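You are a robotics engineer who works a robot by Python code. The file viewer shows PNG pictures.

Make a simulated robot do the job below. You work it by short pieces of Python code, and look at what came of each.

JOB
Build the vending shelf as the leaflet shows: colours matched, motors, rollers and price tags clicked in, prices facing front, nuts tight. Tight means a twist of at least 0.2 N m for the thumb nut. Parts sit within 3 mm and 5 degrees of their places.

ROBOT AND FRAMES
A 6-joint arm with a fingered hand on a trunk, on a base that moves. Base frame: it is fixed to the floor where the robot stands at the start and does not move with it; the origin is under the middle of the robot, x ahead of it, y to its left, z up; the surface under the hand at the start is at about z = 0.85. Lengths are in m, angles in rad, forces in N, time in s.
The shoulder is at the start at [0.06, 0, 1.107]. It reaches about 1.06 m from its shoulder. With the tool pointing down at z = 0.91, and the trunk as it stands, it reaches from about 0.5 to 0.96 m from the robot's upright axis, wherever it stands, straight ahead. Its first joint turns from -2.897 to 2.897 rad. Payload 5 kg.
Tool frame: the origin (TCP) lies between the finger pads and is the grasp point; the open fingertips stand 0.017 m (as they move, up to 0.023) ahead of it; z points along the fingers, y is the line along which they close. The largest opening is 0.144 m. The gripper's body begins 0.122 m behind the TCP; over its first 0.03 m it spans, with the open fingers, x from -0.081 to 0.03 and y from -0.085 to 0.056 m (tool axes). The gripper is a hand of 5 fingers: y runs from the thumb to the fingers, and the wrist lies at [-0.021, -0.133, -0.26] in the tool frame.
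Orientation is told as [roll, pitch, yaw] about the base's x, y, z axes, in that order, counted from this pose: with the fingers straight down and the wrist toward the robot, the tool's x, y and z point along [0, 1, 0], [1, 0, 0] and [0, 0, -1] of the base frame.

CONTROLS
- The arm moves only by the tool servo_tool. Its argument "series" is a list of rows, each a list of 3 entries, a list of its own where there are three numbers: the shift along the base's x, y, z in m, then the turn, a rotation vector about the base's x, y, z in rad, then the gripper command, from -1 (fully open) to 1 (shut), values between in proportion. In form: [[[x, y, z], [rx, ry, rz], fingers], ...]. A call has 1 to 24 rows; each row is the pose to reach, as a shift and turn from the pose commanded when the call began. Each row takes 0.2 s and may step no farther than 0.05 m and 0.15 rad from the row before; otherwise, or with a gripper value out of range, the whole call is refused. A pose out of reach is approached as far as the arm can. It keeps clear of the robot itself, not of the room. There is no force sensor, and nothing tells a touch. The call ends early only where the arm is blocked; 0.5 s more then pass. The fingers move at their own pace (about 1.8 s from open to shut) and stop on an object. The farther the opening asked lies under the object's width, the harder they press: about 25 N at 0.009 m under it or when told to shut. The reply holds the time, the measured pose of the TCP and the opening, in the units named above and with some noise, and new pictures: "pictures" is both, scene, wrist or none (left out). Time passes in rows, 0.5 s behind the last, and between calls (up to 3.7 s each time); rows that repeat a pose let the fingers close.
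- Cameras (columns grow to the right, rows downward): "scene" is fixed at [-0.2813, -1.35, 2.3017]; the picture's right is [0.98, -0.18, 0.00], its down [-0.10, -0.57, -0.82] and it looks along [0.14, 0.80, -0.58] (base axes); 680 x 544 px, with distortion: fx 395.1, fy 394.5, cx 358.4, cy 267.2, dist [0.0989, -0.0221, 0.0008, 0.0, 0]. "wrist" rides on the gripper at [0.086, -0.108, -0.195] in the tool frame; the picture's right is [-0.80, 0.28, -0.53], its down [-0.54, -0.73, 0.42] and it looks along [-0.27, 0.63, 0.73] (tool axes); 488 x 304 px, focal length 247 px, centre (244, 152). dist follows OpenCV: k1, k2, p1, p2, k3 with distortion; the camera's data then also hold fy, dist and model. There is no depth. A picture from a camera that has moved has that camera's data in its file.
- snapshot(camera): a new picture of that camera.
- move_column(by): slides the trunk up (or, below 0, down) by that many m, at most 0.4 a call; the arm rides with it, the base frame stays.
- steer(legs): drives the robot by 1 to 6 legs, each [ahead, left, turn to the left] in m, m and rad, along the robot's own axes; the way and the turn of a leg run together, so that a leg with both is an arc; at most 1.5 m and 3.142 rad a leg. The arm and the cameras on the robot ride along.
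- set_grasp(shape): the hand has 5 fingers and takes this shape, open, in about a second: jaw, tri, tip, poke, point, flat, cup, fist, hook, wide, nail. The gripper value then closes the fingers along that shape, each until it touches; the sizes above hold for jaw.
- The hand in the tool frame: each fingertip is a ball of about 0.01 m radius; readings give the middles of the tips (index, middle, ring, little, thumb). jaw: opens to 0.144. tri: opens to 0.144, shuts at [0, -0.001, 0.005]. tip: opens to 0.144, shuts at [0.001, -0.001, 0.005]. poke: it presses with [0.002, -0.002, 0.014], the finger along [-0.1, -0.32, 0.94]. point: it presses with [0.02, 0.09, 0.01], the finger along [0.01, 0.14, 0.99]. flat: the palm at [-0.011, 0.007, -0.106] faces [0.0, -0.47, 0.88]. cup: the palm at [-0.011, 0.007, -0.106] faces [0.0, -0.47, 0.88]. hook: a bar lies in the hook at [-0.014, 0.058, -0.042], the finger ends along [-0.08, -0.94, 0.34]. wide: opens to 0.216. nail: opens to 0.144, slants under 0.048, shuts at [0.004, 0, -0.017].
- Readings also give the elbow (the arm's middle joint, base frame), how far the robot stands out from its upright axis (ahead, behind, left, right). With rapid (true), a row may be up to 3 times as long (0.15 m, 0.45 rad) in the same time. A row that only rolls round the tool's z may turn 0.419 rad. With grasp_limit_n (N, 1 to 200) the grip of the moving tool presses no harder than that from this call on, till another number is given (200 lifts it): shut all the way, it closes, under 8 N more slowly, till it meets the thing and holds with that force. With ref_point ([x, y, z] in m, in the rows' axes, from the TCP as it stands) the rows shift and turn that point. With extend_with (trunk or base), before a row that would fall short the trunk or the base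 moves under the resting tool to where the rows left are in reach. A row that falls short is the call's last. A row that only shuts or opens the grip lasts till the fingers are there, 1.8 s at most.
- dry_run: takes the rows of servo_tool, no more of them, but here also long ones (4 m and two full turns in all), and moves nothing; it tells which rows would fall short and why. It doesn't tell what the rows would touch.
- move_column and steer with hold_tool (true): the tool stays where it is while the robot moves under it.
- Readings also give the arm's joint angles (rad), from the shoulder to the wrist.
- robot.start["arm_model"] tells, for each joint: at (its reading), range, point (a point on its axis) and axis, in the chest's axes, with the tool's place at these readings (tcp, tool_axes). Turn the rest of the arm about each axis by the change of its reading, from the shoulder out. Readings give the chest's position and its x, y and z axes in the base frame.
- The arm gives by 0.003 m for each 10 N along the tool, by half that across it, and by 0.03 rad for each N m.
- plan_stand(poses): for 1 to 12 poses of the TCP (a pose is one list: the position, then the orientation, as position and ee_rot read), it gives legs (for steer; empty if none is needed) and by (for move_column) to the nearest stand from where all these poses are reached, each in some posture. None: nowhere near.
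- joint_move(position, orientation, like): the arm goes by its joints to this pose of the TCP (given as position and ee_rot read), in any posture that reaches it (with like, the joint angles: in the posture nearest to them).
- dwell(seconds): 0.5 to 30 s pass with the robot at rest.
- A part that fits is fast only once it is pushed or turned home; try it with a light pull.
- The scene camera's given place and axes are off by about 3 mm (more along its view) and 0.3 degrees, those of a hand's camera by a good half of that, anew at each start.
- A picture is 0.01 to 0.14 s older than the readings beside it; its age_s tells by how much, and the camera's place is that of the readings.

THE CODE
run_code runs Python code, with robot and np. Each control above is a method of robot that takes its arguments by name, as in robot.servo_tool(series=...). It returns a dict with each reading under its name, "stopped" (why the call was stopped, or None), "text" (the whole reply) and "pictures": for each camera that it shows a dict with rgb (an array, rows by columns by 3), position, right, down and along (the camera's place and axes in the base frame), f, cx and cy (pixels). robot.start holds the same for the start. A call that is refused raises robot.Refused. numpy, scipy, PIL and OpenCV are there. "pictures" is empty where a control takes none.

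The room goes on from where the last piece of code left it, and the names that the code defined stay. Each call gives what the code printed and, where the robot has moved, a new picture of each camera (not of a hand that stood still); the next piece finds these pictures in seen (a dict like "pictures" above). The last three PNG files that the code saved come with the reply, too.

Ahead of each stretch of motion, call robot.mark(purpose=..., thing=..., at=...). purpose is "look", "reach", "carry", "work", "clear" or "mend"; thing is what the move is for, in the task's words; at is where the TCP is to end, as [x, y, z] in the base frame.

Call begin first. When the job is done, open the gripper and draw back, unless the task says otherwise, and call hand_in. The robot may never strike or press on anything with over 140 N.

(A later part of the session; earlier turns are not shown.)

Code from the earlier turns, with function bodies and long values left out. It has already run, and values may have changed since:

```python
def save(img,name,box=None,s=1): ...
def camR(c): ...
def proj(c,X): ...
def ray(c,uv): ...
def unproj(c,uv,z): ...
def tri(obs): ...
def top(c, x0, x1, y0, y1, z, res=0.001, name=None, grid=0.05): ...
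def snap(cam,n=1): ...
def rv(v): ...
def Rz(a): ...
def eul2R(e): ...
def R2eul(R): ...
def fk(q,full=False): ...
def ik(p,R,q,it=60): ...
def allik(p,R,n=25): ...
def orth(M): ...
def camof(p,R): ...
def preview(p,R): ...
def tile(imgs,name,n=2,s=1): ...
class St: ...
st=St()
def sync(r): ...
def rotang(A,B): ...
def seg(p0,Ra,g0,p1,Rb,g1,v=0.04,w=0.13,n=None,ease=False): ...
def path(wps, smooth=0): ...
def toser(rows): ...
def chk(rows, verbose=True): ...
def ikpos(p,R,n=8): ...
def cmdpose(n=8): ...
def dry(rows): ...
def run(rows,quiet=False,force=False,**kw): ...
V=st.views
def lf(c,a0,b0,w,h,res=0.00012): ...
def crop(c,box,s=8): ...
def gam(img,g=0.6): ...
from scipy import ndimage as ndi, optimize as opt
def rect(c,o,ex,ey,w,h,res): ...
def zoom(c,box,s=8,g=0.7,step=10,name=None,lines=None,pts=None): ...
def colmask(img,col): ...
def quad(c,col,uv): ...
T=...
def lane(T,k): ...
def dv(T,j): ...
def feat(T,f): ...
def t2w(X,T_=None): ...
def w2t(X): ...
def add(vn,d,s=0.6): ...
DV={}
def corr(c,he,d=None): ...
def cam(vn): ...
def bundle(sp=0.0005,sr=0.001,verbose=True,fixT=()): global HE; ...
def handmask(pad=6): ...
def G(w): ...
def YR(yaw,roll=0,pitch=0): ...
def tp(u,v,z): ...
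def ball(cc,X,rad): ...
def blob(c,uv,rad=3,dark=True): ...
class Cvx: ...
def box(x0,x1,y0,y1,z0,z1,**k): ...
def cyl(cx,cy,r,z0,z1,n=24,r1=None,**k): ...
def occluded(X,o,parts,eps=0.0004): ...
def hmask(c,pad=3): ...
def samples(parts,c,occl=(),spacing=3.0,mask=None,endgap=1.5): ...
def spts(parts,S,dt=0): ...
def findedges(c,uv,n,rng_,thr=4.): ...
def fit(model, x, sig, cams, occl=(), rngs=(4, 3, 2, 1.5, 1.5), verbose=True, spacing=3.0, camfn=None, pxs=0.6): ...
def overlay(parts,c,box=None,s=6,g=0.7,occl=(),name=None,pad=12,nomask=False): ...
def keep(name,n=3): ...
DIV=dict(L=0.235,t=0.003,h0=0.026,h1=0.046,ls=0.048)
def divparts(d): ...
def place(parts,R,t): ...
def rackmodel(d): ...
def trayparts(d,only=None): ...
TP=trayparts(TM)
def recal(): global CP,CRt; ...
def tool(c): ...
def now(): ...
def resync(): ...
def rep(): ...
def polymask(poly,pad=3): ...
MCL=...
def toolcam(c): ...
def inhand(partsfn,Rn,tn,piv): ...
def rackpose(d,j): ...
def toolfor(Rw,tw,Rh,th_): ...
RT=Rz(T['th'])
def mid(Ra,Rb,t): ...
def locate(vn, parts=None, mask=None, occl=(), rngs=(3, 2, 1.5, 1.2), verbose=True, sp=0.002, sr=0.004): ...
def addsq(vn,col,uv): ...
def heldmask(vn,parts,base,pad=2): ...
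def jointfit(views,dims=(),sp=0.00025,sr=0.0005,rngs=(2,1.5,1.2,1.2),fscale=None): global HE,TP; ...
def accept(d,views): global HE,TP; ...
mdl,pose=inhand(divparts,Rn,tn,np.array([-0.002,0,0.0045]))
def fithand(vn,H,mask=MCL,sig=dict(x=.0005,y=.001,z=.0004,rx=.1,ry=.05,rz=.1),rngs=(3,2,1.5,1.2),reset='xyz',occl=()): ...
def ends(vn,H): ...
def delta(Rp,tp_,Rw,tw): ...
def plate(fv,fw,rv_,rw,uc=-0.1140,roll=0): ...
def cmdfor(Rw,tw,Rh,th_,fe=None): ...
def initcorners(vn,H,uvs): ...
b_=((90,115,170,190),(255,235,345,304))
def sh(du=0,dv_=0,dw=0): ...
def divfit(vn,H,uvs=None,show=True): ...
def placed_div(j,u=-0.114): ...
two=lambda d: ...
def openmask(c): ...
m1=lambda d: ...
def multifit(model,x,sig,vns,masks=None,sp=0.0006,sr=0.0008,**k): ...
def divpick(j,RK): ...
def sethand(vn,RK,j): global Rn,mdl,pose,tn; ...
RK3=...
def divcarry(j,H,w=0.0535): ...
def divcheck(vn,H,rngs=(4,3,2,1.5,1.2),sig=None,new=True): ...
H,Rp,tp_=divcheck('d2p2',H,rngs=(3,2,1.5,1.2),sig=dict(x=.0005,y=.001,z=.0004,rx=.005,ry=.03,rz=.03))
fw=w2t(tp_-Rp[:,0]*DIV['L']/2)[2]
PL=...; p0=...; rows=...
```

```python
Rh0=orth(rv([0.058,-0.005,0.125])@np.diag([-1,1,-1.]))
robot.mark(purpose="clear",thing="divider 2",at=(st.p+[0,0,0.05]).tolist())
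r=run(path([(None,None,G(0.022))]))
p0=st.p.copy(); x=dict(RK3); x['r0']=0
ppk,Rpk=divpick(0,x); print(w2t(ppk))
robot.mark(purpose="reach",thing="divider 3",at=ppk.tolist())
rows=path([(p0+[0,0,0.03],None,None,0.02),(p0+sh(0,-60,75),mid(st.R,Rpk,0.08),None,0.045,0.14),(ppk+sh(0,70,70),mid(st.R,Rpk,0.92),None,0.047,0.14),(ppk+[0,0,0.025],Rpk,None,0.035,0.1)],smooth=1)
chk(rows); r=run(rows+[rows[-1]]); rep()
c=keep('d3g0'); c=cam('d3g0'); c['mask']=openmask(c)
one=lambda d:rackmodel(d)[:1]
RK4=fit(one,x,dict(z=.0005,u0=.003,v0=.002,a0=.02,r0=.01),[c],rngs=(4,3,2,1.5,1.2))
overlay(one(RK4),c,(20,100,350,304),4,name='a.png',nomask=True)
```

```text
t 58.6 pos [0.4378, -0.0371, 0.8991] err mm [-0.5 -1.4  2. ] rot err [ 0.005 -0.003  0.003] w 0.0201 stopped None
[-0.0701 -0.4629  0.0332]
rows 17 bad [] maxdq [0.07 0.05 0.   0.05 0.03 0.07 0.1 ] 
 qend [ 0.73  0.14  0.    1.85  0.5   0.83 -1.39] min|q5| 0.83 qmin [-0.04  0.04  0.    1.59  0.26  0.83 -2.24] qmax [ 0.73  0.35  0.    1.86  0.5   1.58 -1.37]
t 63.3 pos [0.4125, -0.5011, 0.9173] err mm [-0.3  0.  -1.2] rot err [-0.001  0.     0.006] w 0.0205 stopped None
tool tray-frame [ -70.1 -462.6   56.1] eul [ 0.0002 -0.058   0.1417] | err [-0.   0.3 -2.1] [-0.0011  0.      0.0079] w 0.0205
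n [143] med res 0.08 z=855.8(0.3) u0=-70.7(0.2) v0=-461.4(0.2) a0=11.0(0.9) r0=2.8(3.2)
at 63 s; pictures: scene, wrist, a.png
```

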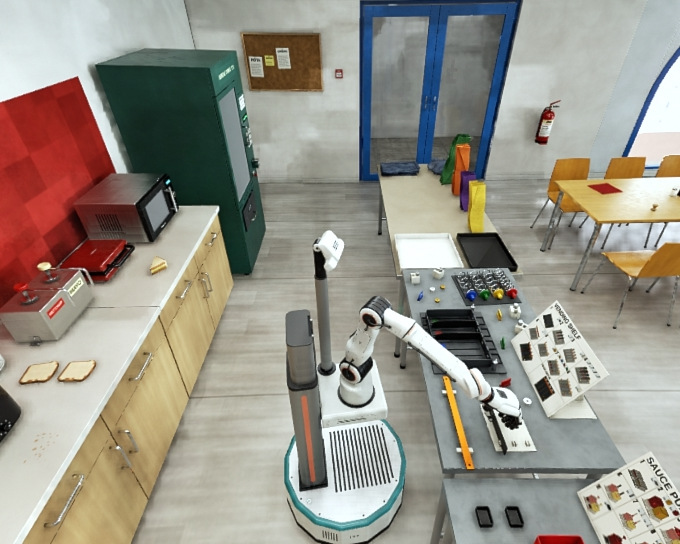

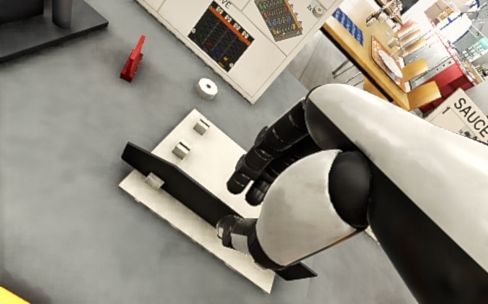

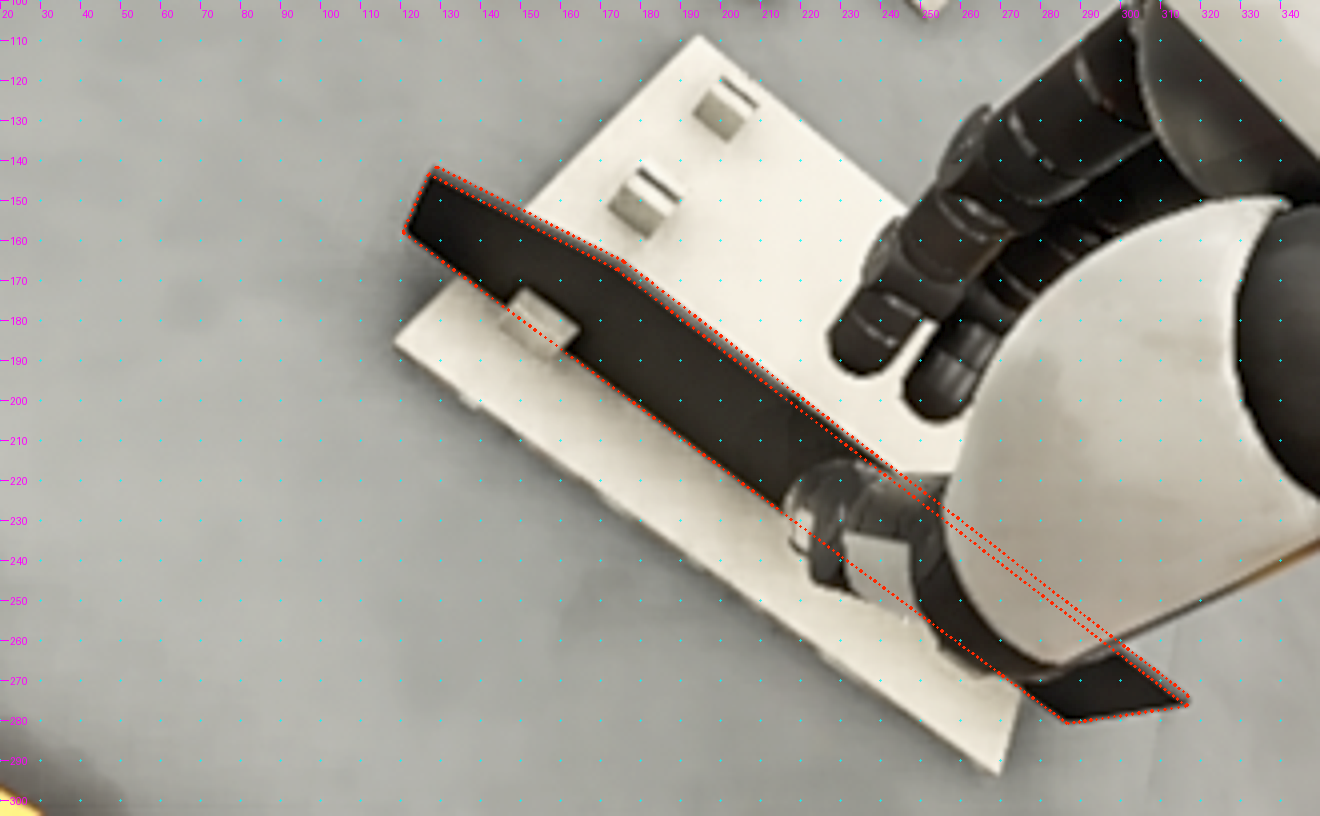

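```python
ppk,Rpk=divpick(0,RK4)
rows=path([(ppk+[0,0,0.0008],Rz(-0.006)@Rpk,G(0.018),0.012)]); r=run(rows); rep()
r=run(path([(None,None,1.0)])); rep(); print(r['fingertips'])
c=keep('d3g1')
robot.mark(purpose="carry",thing="divider 3",at=tp(-0.111,-0.085,0.897).tolist())
r=run(path([(st.p+[0,0,0.02],None,None,0.01),(st.p+[0,0,0.07],None,None,0.025)])); print(r['fingertips']); rep()
c=keep('d3g2')
c=cam('d3g1'); c['mask']=MCL
RK5=fit(one,RK4,dict(z=.0005,u0=.002,v0=.001,a0=.02,r0=.02),[c],rngs=(3,2,1.5,1.2))
sethand('d3g1',RK5,0)
H=dict(DIV,x=0,y=0,z=0,rx=0,ry=0,rz=0); H,ct=fithand('d3g2',H,rngs=(5,3,2,1.5,1.2))
overlay(mdl(H),ct,(100,110,350,290),5,name='b.png',nomask=True)
if abs(H['rz'])<0.06 and abs(H['ry'])<0.04:
    divcarry(2,H); H,Rp,tp_=divcheck('d3p0',H)
```

```text
t 64.3 pos [0.4117, -0.502, 0.8936] err mm [-0.9 -0.5 -0.5] rot err [0.001 0.001 0.002] w 0.0177 stopped None
tool tray-frame [ -72.5 -464.5   31.4] eul [-0.0001 -0.0592  0.1322] | err [-2.3 -1.3 -2.4] [-0.0014  0.0016  0.0022] w 0.0177
t 65.8 pos [0.4117, -0.5019, 0.8937] err mm [-0.9 -0.4 -0.4] rot err [0.001 0.001 0.002] w 0.0004 stopped None
tool tray-frame [ -72.5 -464.5   31.5] eul [-0.0005 -0.0595  0.1316] | err [-2.3 -1.2 -2.3] [-0.0017  0.0012  0.0015] w 0.0004
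[[0.0093, 0.0086, 0.0058], [-0.016, 0.0085, 0.005], [-0.0388, 0.0038, 0.0013], [-0.0603, 0.0068, -0.0175], [0.0, -0.0114, 0.0032]]
t 67.1 pos [0.4134, -0.503, 0.9648] err mm [ 0.8 -1.5  0.7] rot err [-0.005  0.     0.002] w 0.0004 stopped None
[[0.0093, 0.0086, 0.0058], [-0.0159, 0.0076, 0.0055], [-0.0402, 0.0034, 0.0015], [-0.0603, 0.0068, -0.0175], [0.0, -0.0114, 0.0032]]
tool tray-frame [ -70.5 -462.1  103.2] eul [-0.0021 -0.0599  0.1318] | err [-0.3  1.2 -0.6] [-0.0032  0.0007  0.0016] w 0.0004
n [145] med res 0.15 z=856.0(0.3) u0=-72.7(0.2) v0=-461.6(0.2) a0=7.9(1.0) r0=-28.9(3.6)
[ 0.0029 -0.002   0.0358] [ 0.0884 -0.0014  0.1238]
n [150] med res 0.11 x=0.3(0.3) y=-0.3(0.2) z=-0.1(0.3) rx=-1.9(3.5) ry=-6.7(5.7) rz=7.4(3.1)
rows 18 bad [] maxdq [0.06 0.03 0.   0.04 0.03 0.08 0.1 ] 
 qend [ 0.14  0.29  0.    1.59  0.21  1.71 -2.4 ] min|q5| 0.92 qmin [ 0.14  0.07  0.    1.56  0.18  0.92 -2.4 ] qmax [ 0.73  0.29  0.    1.78  0.41  1.77 -1.32]
t 71.7 pos [0.4271, -0.1226, 0.9516] err mm [ 0.3 -1.6  1.4] rot err [ 0.005 -0.005  0.006] w 0.0 stopped None
tool tray-frame [-109.9  -86.    89.4] eul [-0.0027 -0.0876  1.7065] | err [ 0.8 -1.3 -0.4] [ 0.0038 -0.0055  0.0038] w 0.0
[[0.0093, 0.0086, 0.0058], [-0.0149, 0.0074, 0.0053], [-0.0386, 0.0038, 0.0004], [-0.0603, 0.0068, -0.0175], [0.0, -0.0114, 0.0032]]
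n [134] med res 0.19 x=0.1(0.4) y=-0.6(0.2) z=-0.1(0.3) rx=-1.7(4.0) ry=-4.6(6.3) rz=19.4(3.6)
front [-229.7  -84.8   53.5] rear [  4.3 -86.6  53.8] rot [ 0.0014 -0.0014 -0.0079]
n [1442] med res 0.21 a=-0.2(0.2) b=1.2(0.1) c=0.3(0.2) d=1.0(0.5) e=0.7(0.6) f=1.2(0.3)
front [-230.4  -83.5   53.9] rear [  3.6 -85.1  54.1] rot [ 0.0022 -0.0005 -0.0067]
at 72 s; pictures: scene, wrist, b.png, a.png
```

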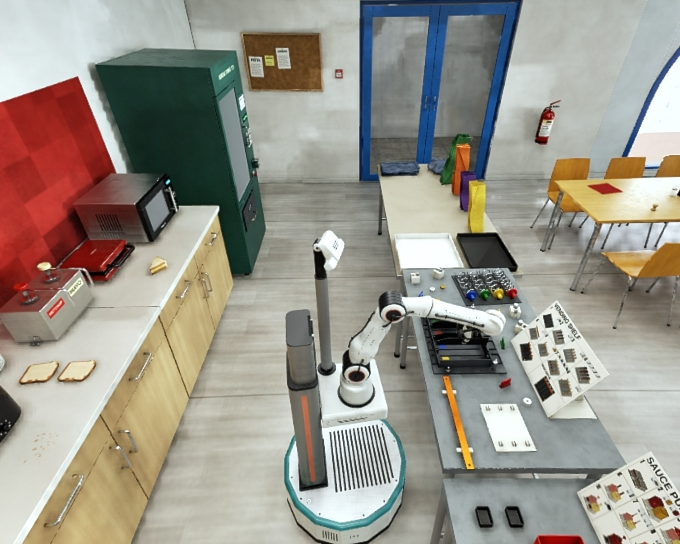

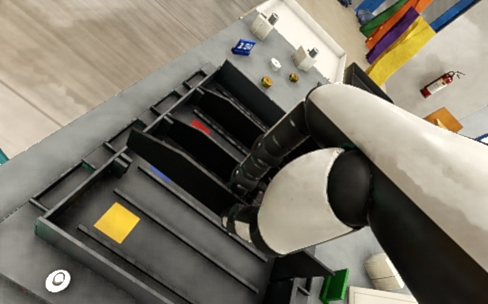

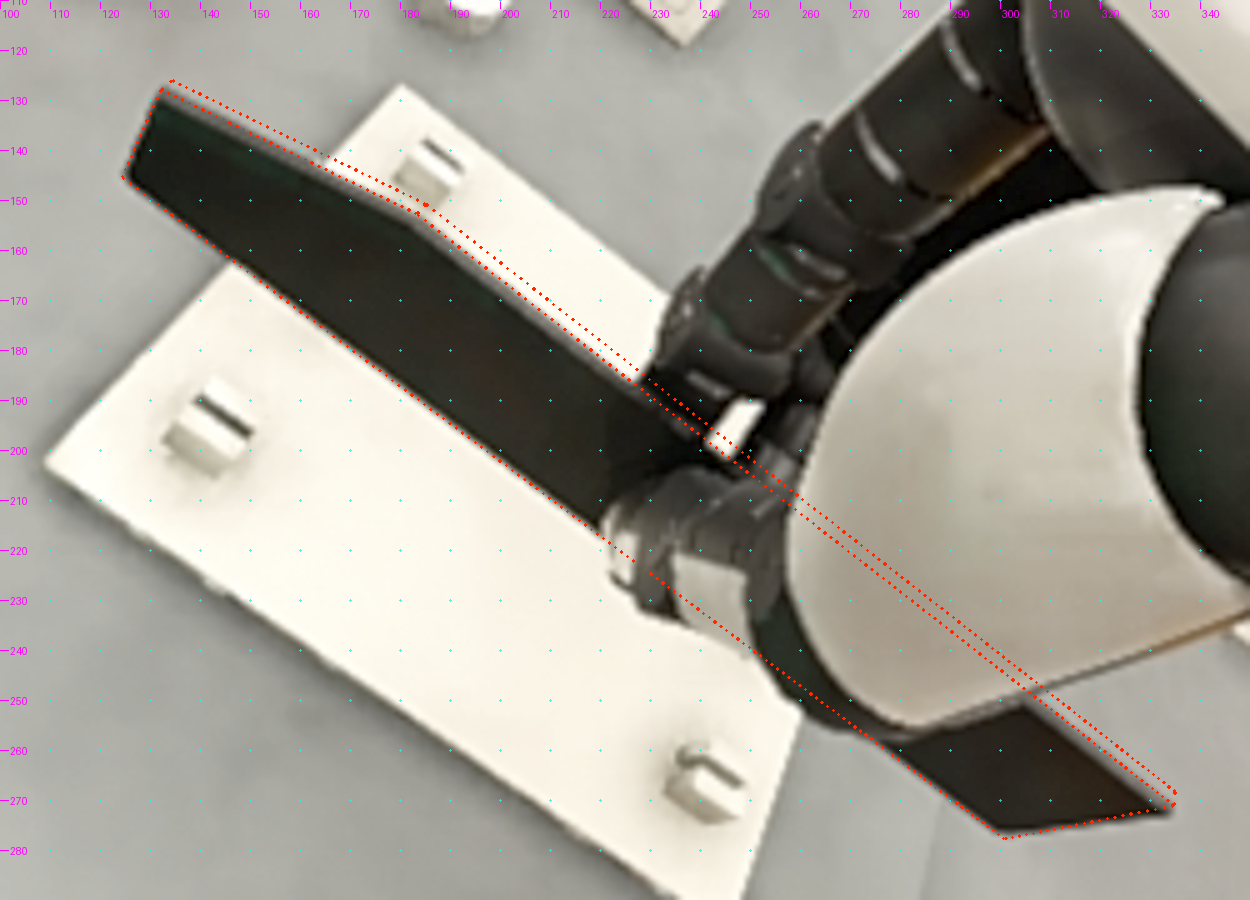

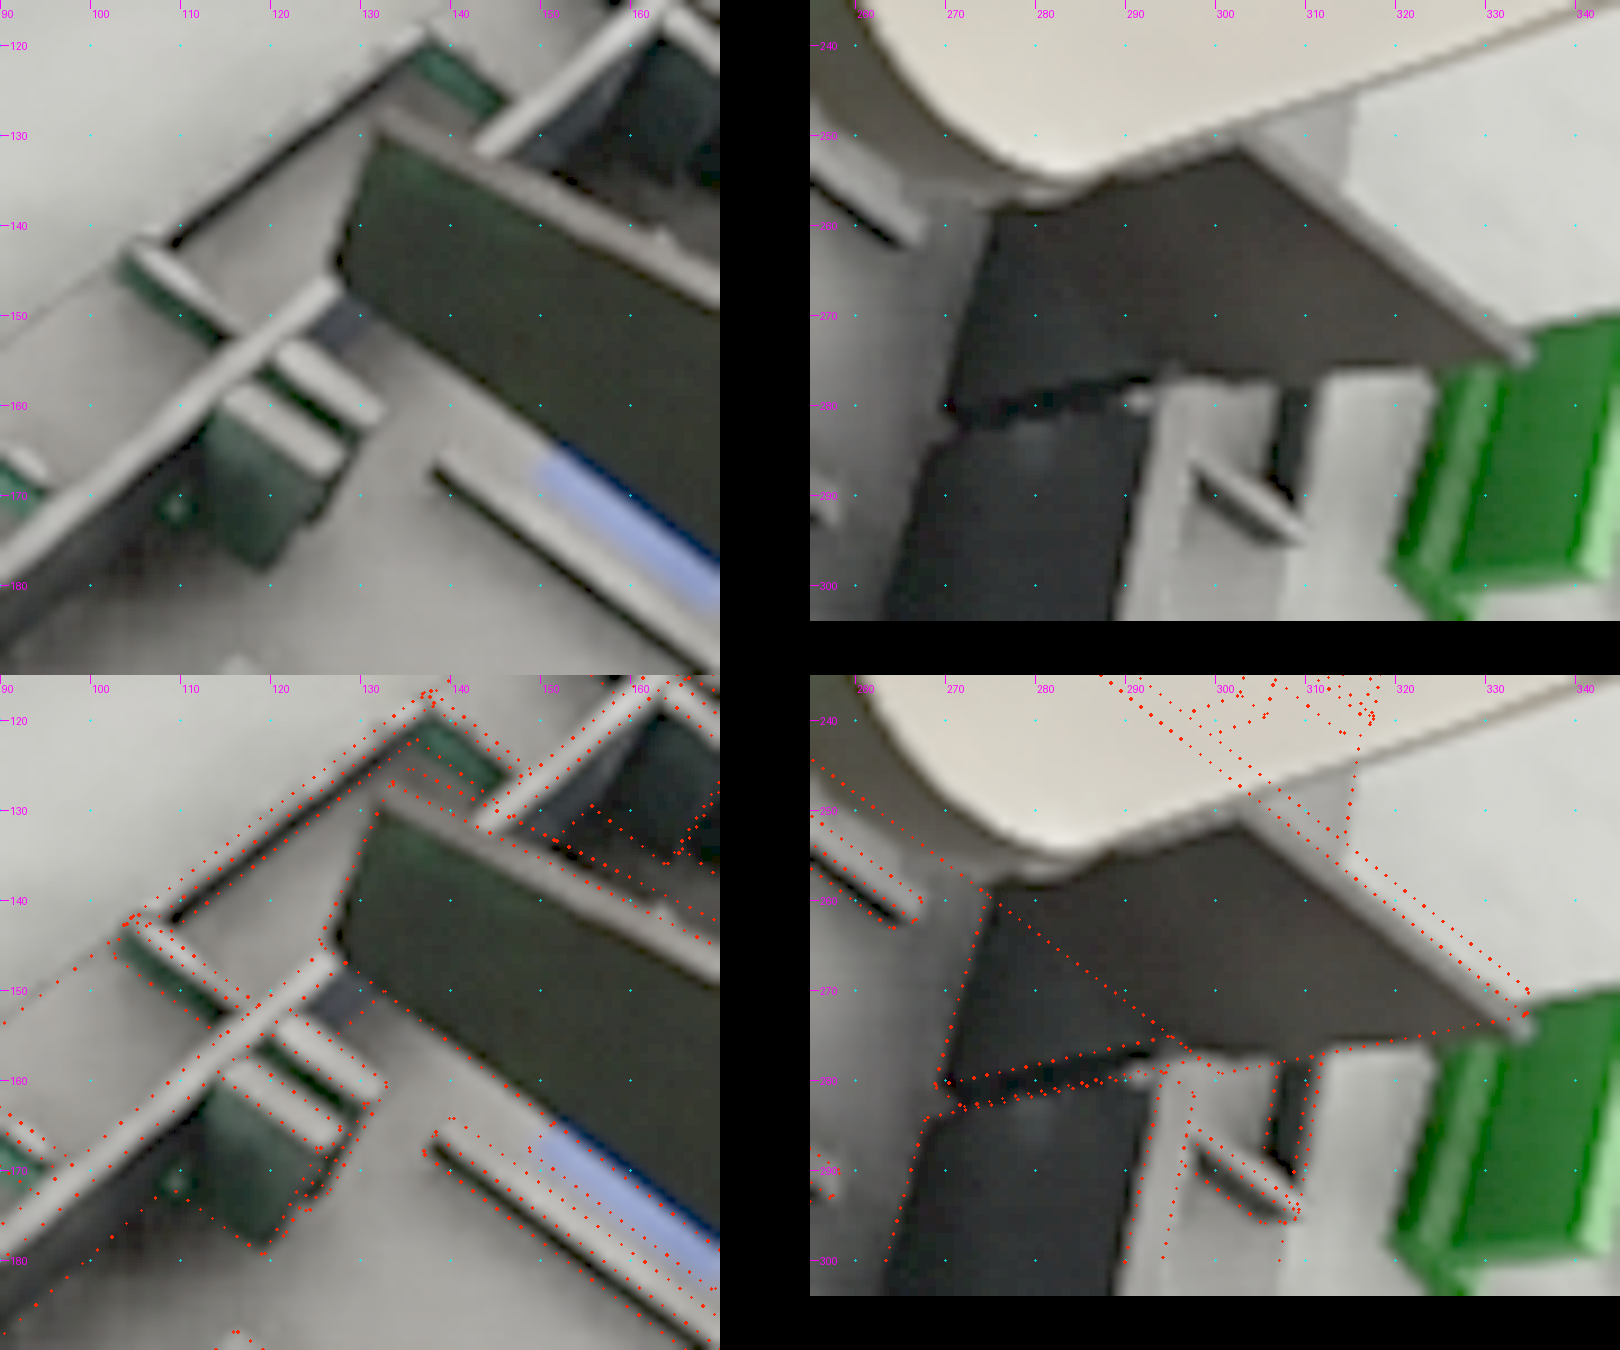

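```python
H['rx']=-0.055
H,Rp,tp_=divcheck('d3p0',H,rngs=(1.5,1.5,1.2),new=False)
```

```text
n [125] med res 0.31 x=0.3(0.4) y=-0.2(0.2) z=-0.3(0.3) rx=-37.7(6.1) ry=-14.4(6.4) rz=22.5(3.5)
front [-230.5  -81.5   53.6] rear [  3.4 -84.   54.8] rot [ 0.0391 -0.0052 -0.0106]
n [1449] med res 0.21 a=-0.2(0.2) b=1.2(0.1) c=0.3(0.2) d=1.0(0.5) e=0.8(0.6) f=1.3(0.3)
front [-230.5  -81.5   53.6] rear [  3.4 -84.   54.8] rot [ 0.0391 -0.0052 -0.0105]
at 72 s; pictures: a.png
```

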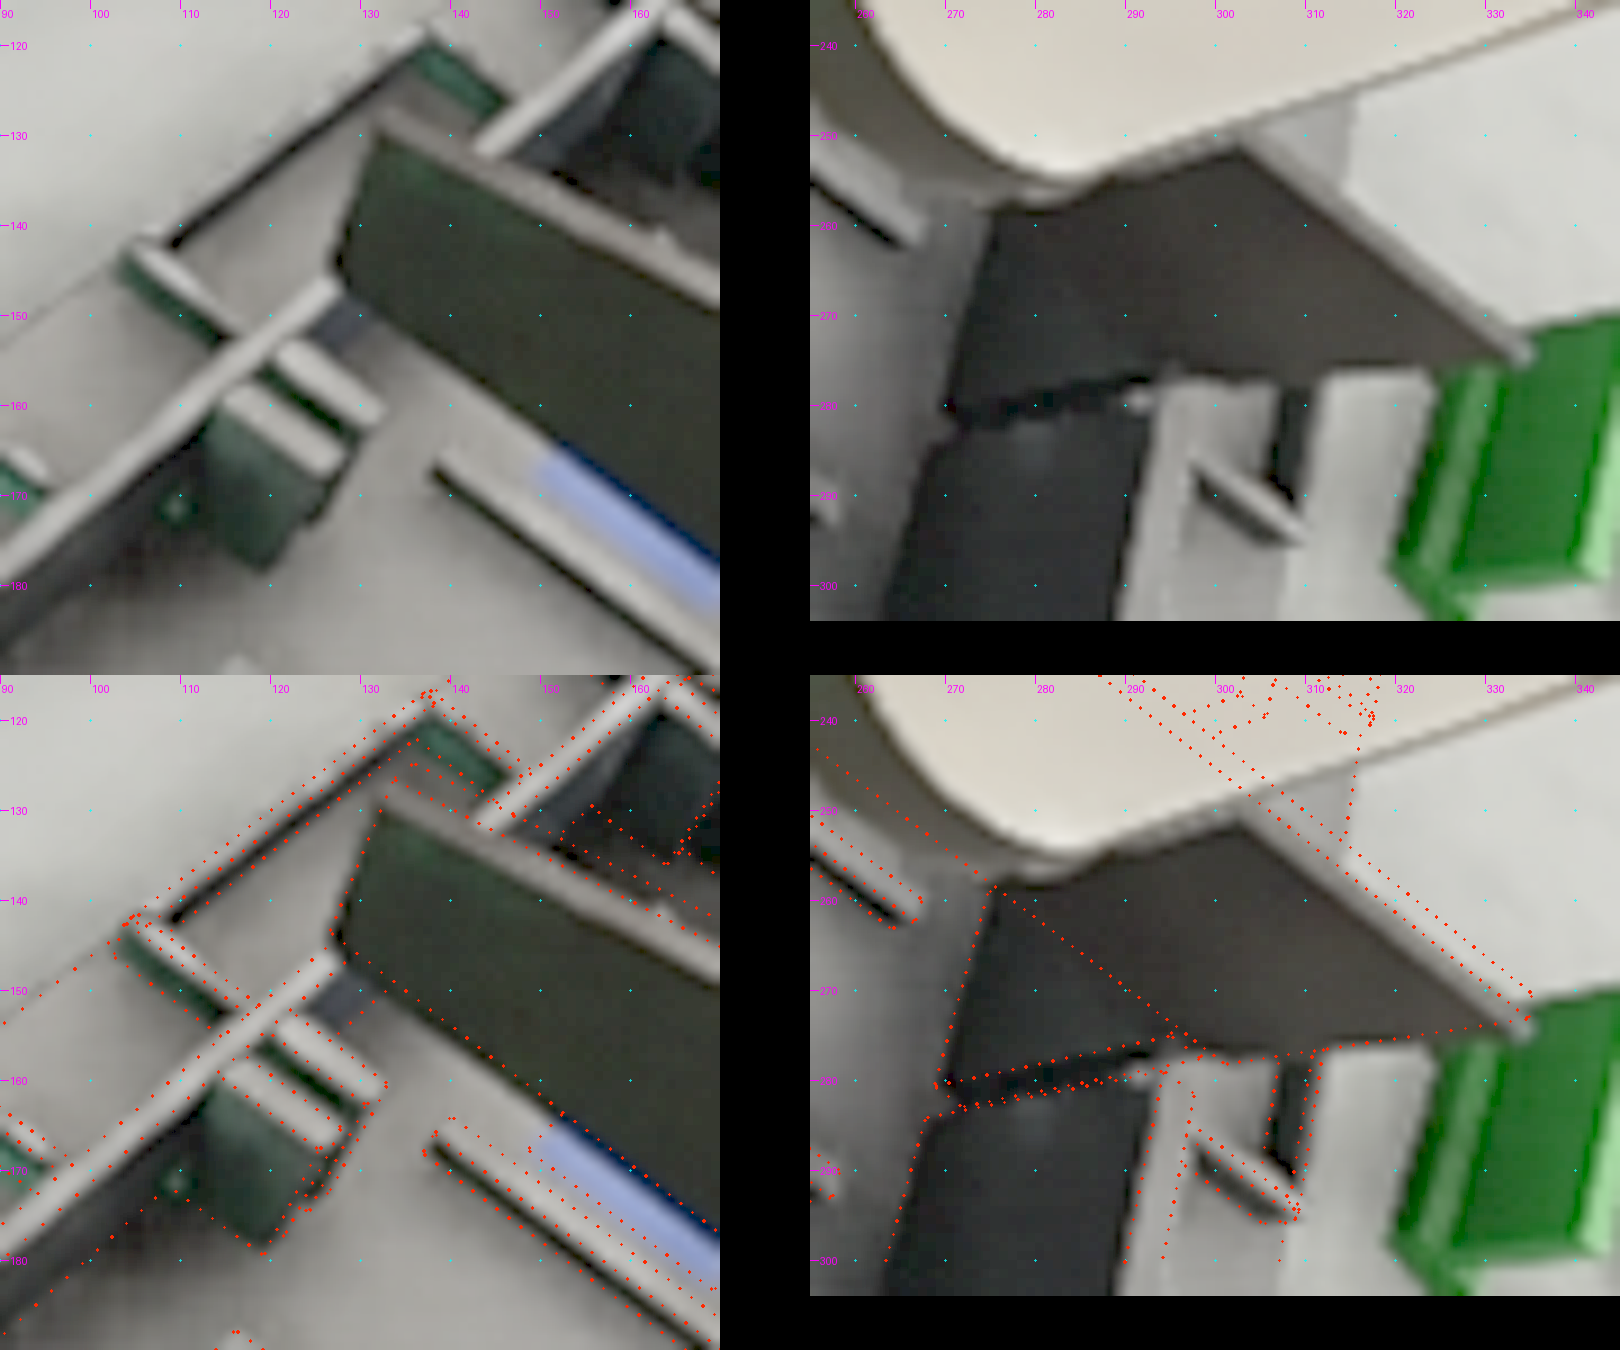

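```python
def initcorners(vn,H,uvs):
    ct=toolcam(V[vn]); L=DIV['L']; y=-DIV['t']/2
    X=np.array([(-L/2,y,DIV['h0']),(-L/2,y,0),(L/2,y,DIV['h1']),(L/2,y,0)]); ks=['x','y','z','rx','ry','rz']; ok=[i for i,u in enumerate(uvs) if u is not None]
    def res(v):
        d=dict(H);d.update(zip(ks,v));Rh,t=pose(d)
        return np.r_[(proj(ct,X[ok]@Rh.T+t)-np.array([uvs[i] for i in ok])).ravel()/0.5,v[:3]/[0.0007,0.003,0.0007],v[3]/0.1]
    v=opt.least_squares(res,np.array([H[k] for k in ks]),x_scale=0.01).x; d=dict(H);d.update(zip(ks,v));print(v.round(4));return d
def fithand(vn,H,mask=MCL,sig=dict(x=.0005,y=.001,z=.0004,rx=.1,ry=.05,rz=.1),rngs=(3,2,1.5,1.2),reset='xz',occl=()):
    ct=toolcam(V[vn]); ct['mask']=mask; x=dict(H); x.update({k:0 for k in reset})
    return fit(mdl,x,sig,[ct],rngs=rngs,occl=occl),ct
H=initcorners('d3p0',H,[(131.3,129.8),(126.5,145),(333.8,275.5),(300,277.3)])
H,Rp,tp_=divcheck('d3p0',H,rngs=(1.5,1.2,1.2),new=False)
```

```text
[-0.0002 -0.0025  0.0006 -0.1086 -0.0134  0.0085]
n [149] med res 0.11 x=-0.2(0.3) y=-2.6(0.2) z=-0.0(0.3) rx=-76.8(3.4) ry=-6.0(5.5) rz=10.5(2.9)
front [-230.2  -84.1   54.7] rear [  3.8 -83.5  53. ] rot [0.0769 0.0071 0.0023]
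n [1455] med res 0.22 a=-0.2(0.2) b=1.2(0.1) c=0.3(0.2) d=1.0(0.5) e=0.8(0.6) f=1.2(0.3)
front [-230.2  -84.1   54.7] rear [  3.8 -83.5  53. ] rot [0.0769 0.0071 0.0022]
at 72 s; pictures: a.png
```

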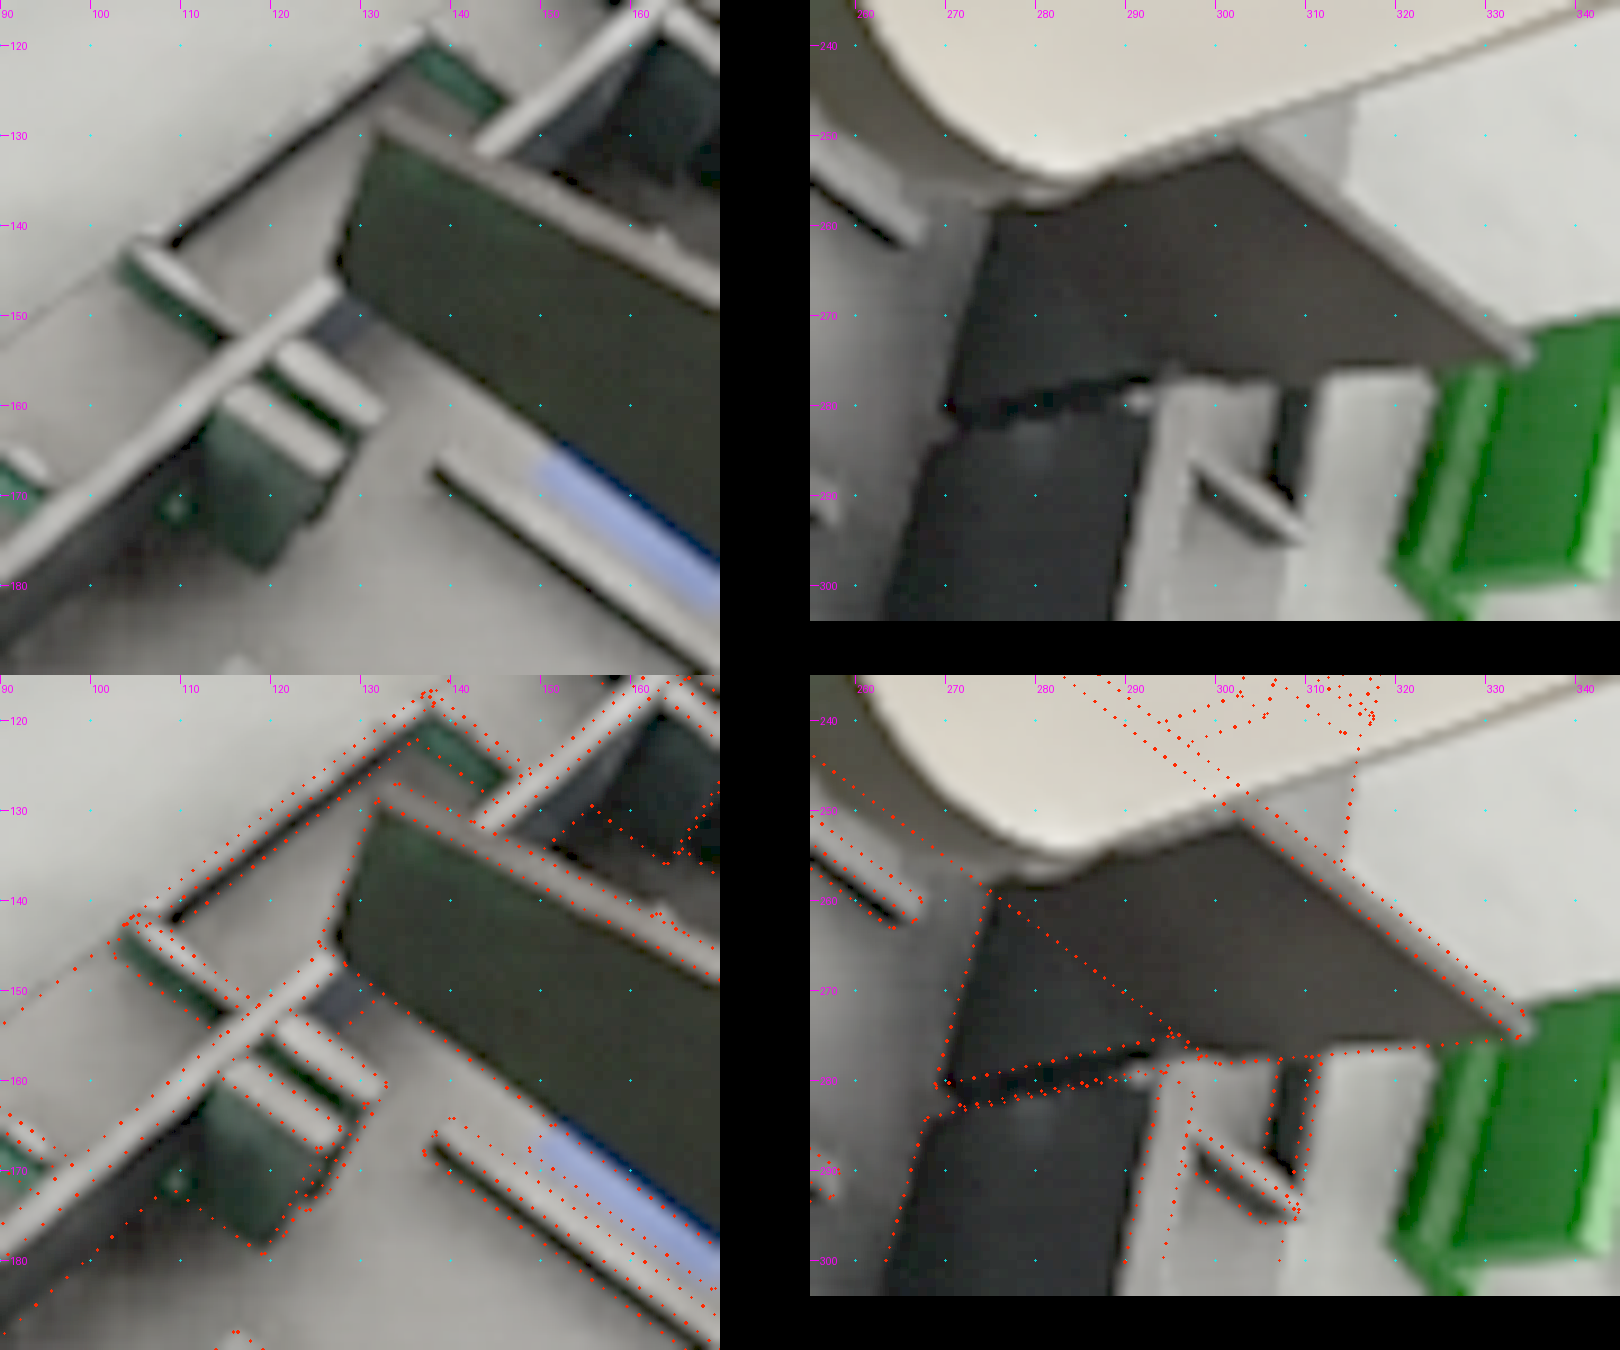

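```python
pt,Rt=delta(Rp,tp_,*plate(-0.085,0.0535,-0.085,0.052,uc=-0.114))
rows=path([(pt,Rt,None,0.004,0.04)]); r=run(rows+[rows[-1]]*2); rep()
H,Rp,tp_=divcheck('d3p1',H,rngs=(1.5,1.2,1.2),sig=dict(x=.0005,y=.001,z=.0004,rx=.01,ry=.03,rz=.03))
```

```text
t 72.6 pos [0.425, -0.1219, 0.95] err mm [-1.2 -2.6  1. ] rot err [ 0.005 -0.007  0.001] w 0.0 stopped None
tool tray-frame [-111.5  -84.1   88. ] eul [ 0.0078 -0.0106  1.6998] | err [ 0.1 -1.  -0.7] [ 0.003  -0.0044  0.0001] w 0.0
n [153] med res 0.12 x=-0.0(0.3) y=-2.5(0.2) z=0.1(0.3) rx=-76.6(3.2) ry=-11.9(5.3) rz=13.5(2.7)
front [-231.   -85.1   52. ] rear [  3.  -87.1  51.8] rot [-0.0012  0.0005 -0.0086]
n [1443] med res 0.22 a=-0.0(0.2) b=0.3(0.1) c=0.2(0.2) d=1.2(0.5) e=0.4(0.6) f=1.0(0.3)
front [-231.3  -84.5   52.4] rear [  2.7 -86.3  52.1] rot [-0.0001  0.0011 -0.0076]
at 73 s; pictures: scene, wrist, a.png
```

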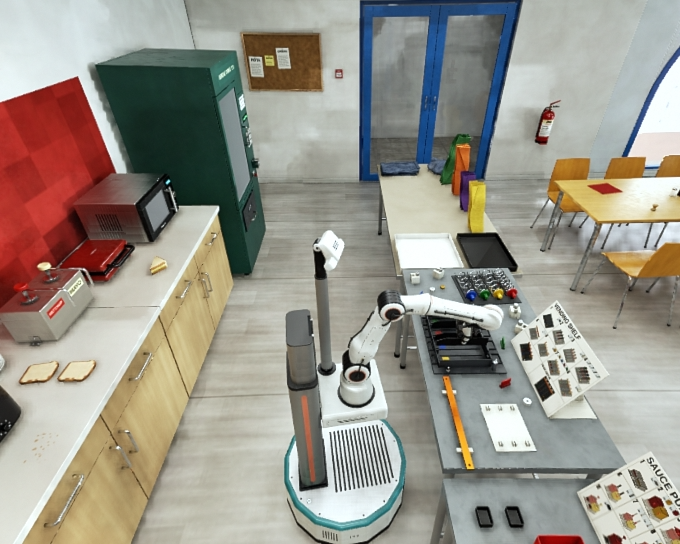

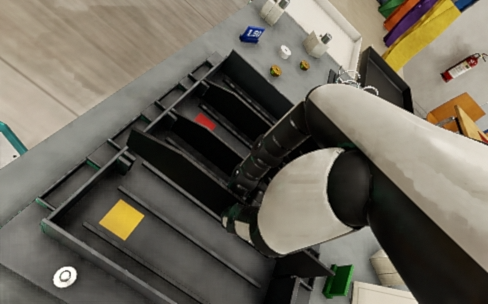

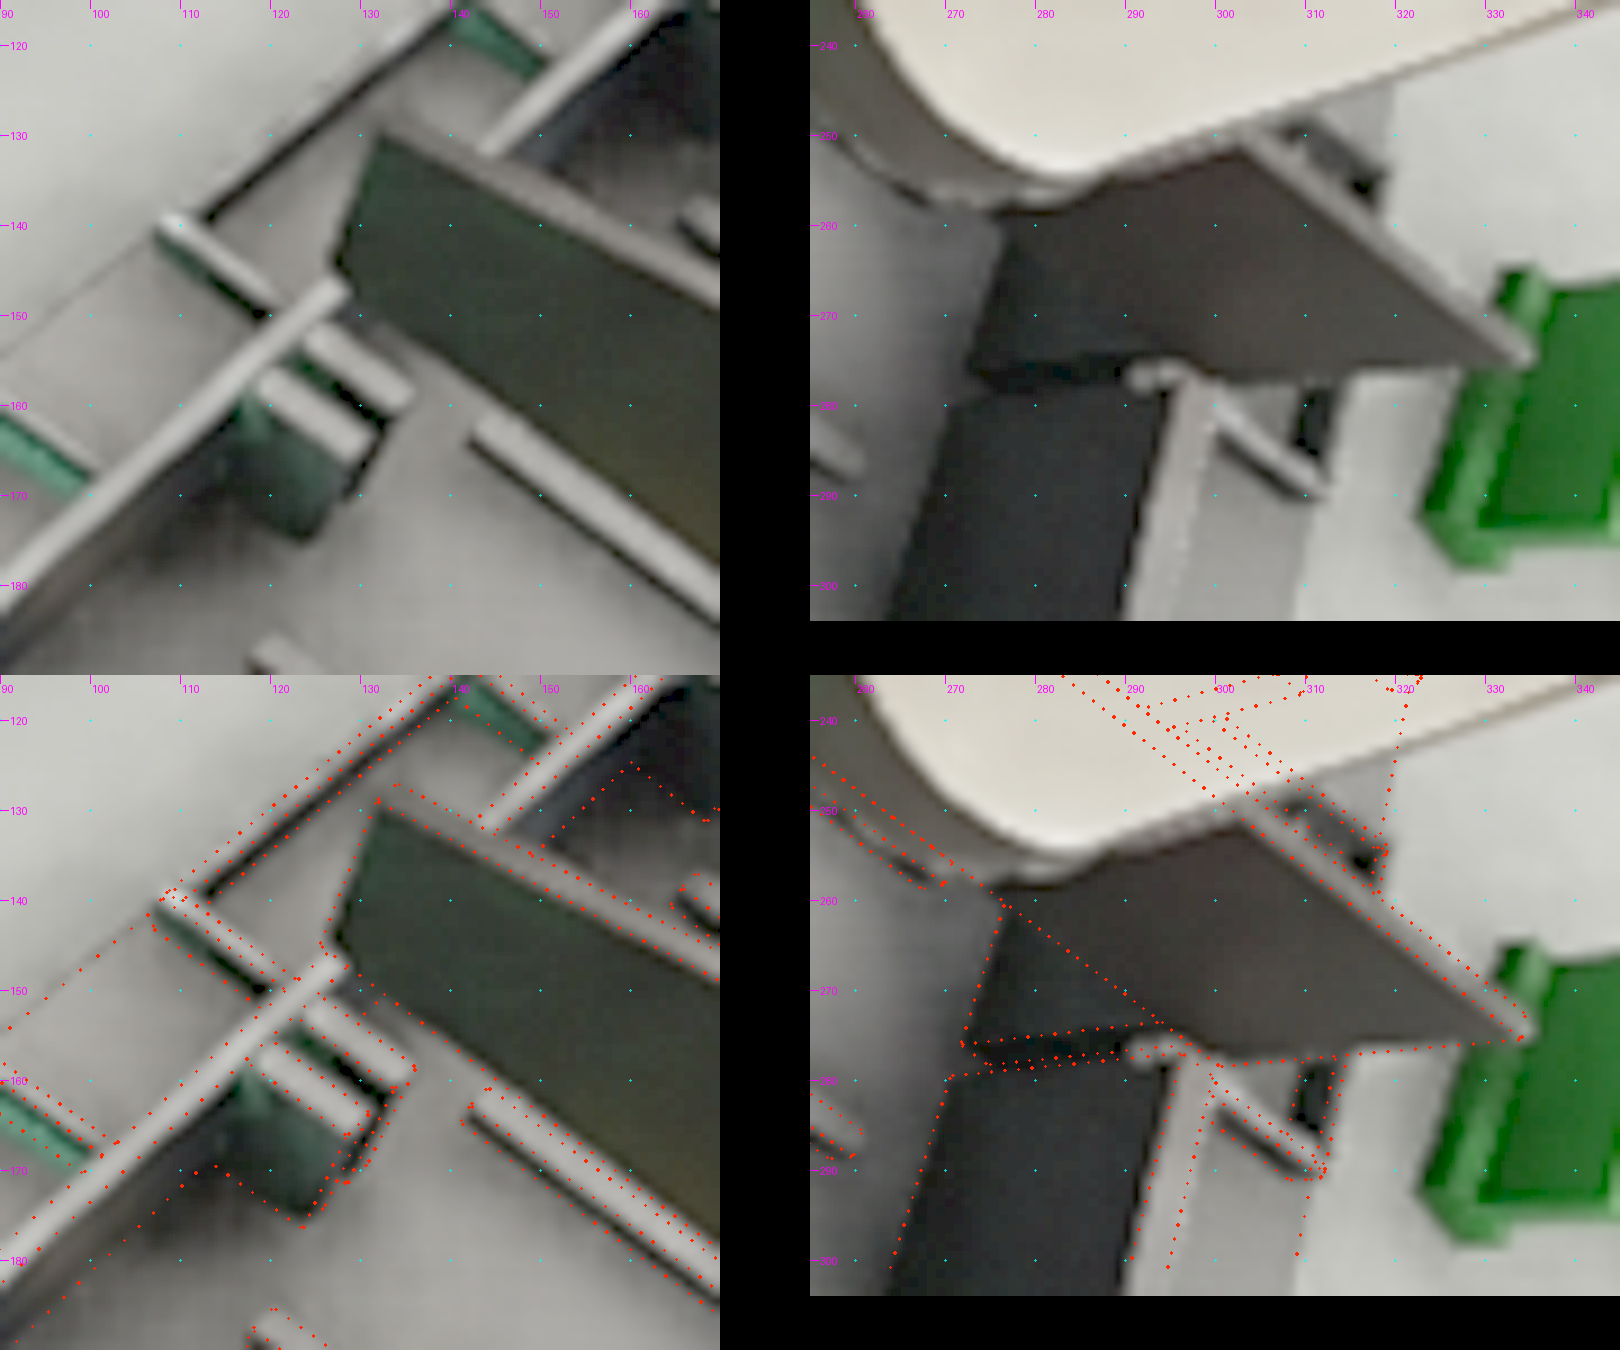

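```python
pt,Rt=delta(Rp,tp_,*plate(-0.0849,0.0522,-0.0850,0.0515,uc=-0.114))
rows=path([(pt,Rt,None),(pt,),(pt+sh(0,0,-7),None,None,0.0035),(pt+sh(0,0,-18.5),None,None,0.006)]); r=run(rows); rep()
H,Rp,tp_=divcheck('d3p2',H,rngs=(2,1.5,1.2),sig=dict(x=.0005,y=.001,z=.0004,rx=.005,ry=.03,rz=.03))
```

```text
t 74.0 pos [0.4255, -0.1215, 0.9301] err mm [-1.1 -2.6 -0. ] rot err [ 0.003 -0.005  0.003] w 0.0 stopped None
tool tray-frame [-112.3  -83.6   69.3] eul [ 0.011  -0.0089  1.7093] | err [-1.2 -1.  -0.5] [ 0.0008 -0.0033  0.0024] w 0.0
n [147] med res 0.11 x=-0.0(0.3) y=-2.6(0.2) z=0.1(0.3) rx=-72.0(2.9) ry=-5.6(5.5) rz=15.4(2.9)
front [-232.1  -85.8   34.4] rear [  1.9 -86.   32.3] rot [-0.0087  0.0091 -0.0006]
n [1474] med res 0.24 a=1.3(0.2) b=0.8(0.1) c=0.3(0.2) d=1.8(0.5) e=0.4(0.6) f=0.3(0.3)
front [-231.1  -84.5   35. ] rear [  2.8 -84.6  32.7] rot [-0.007   0.0098 -0.0003]
at 74 s; pictures: scene, wrist, a.png
```

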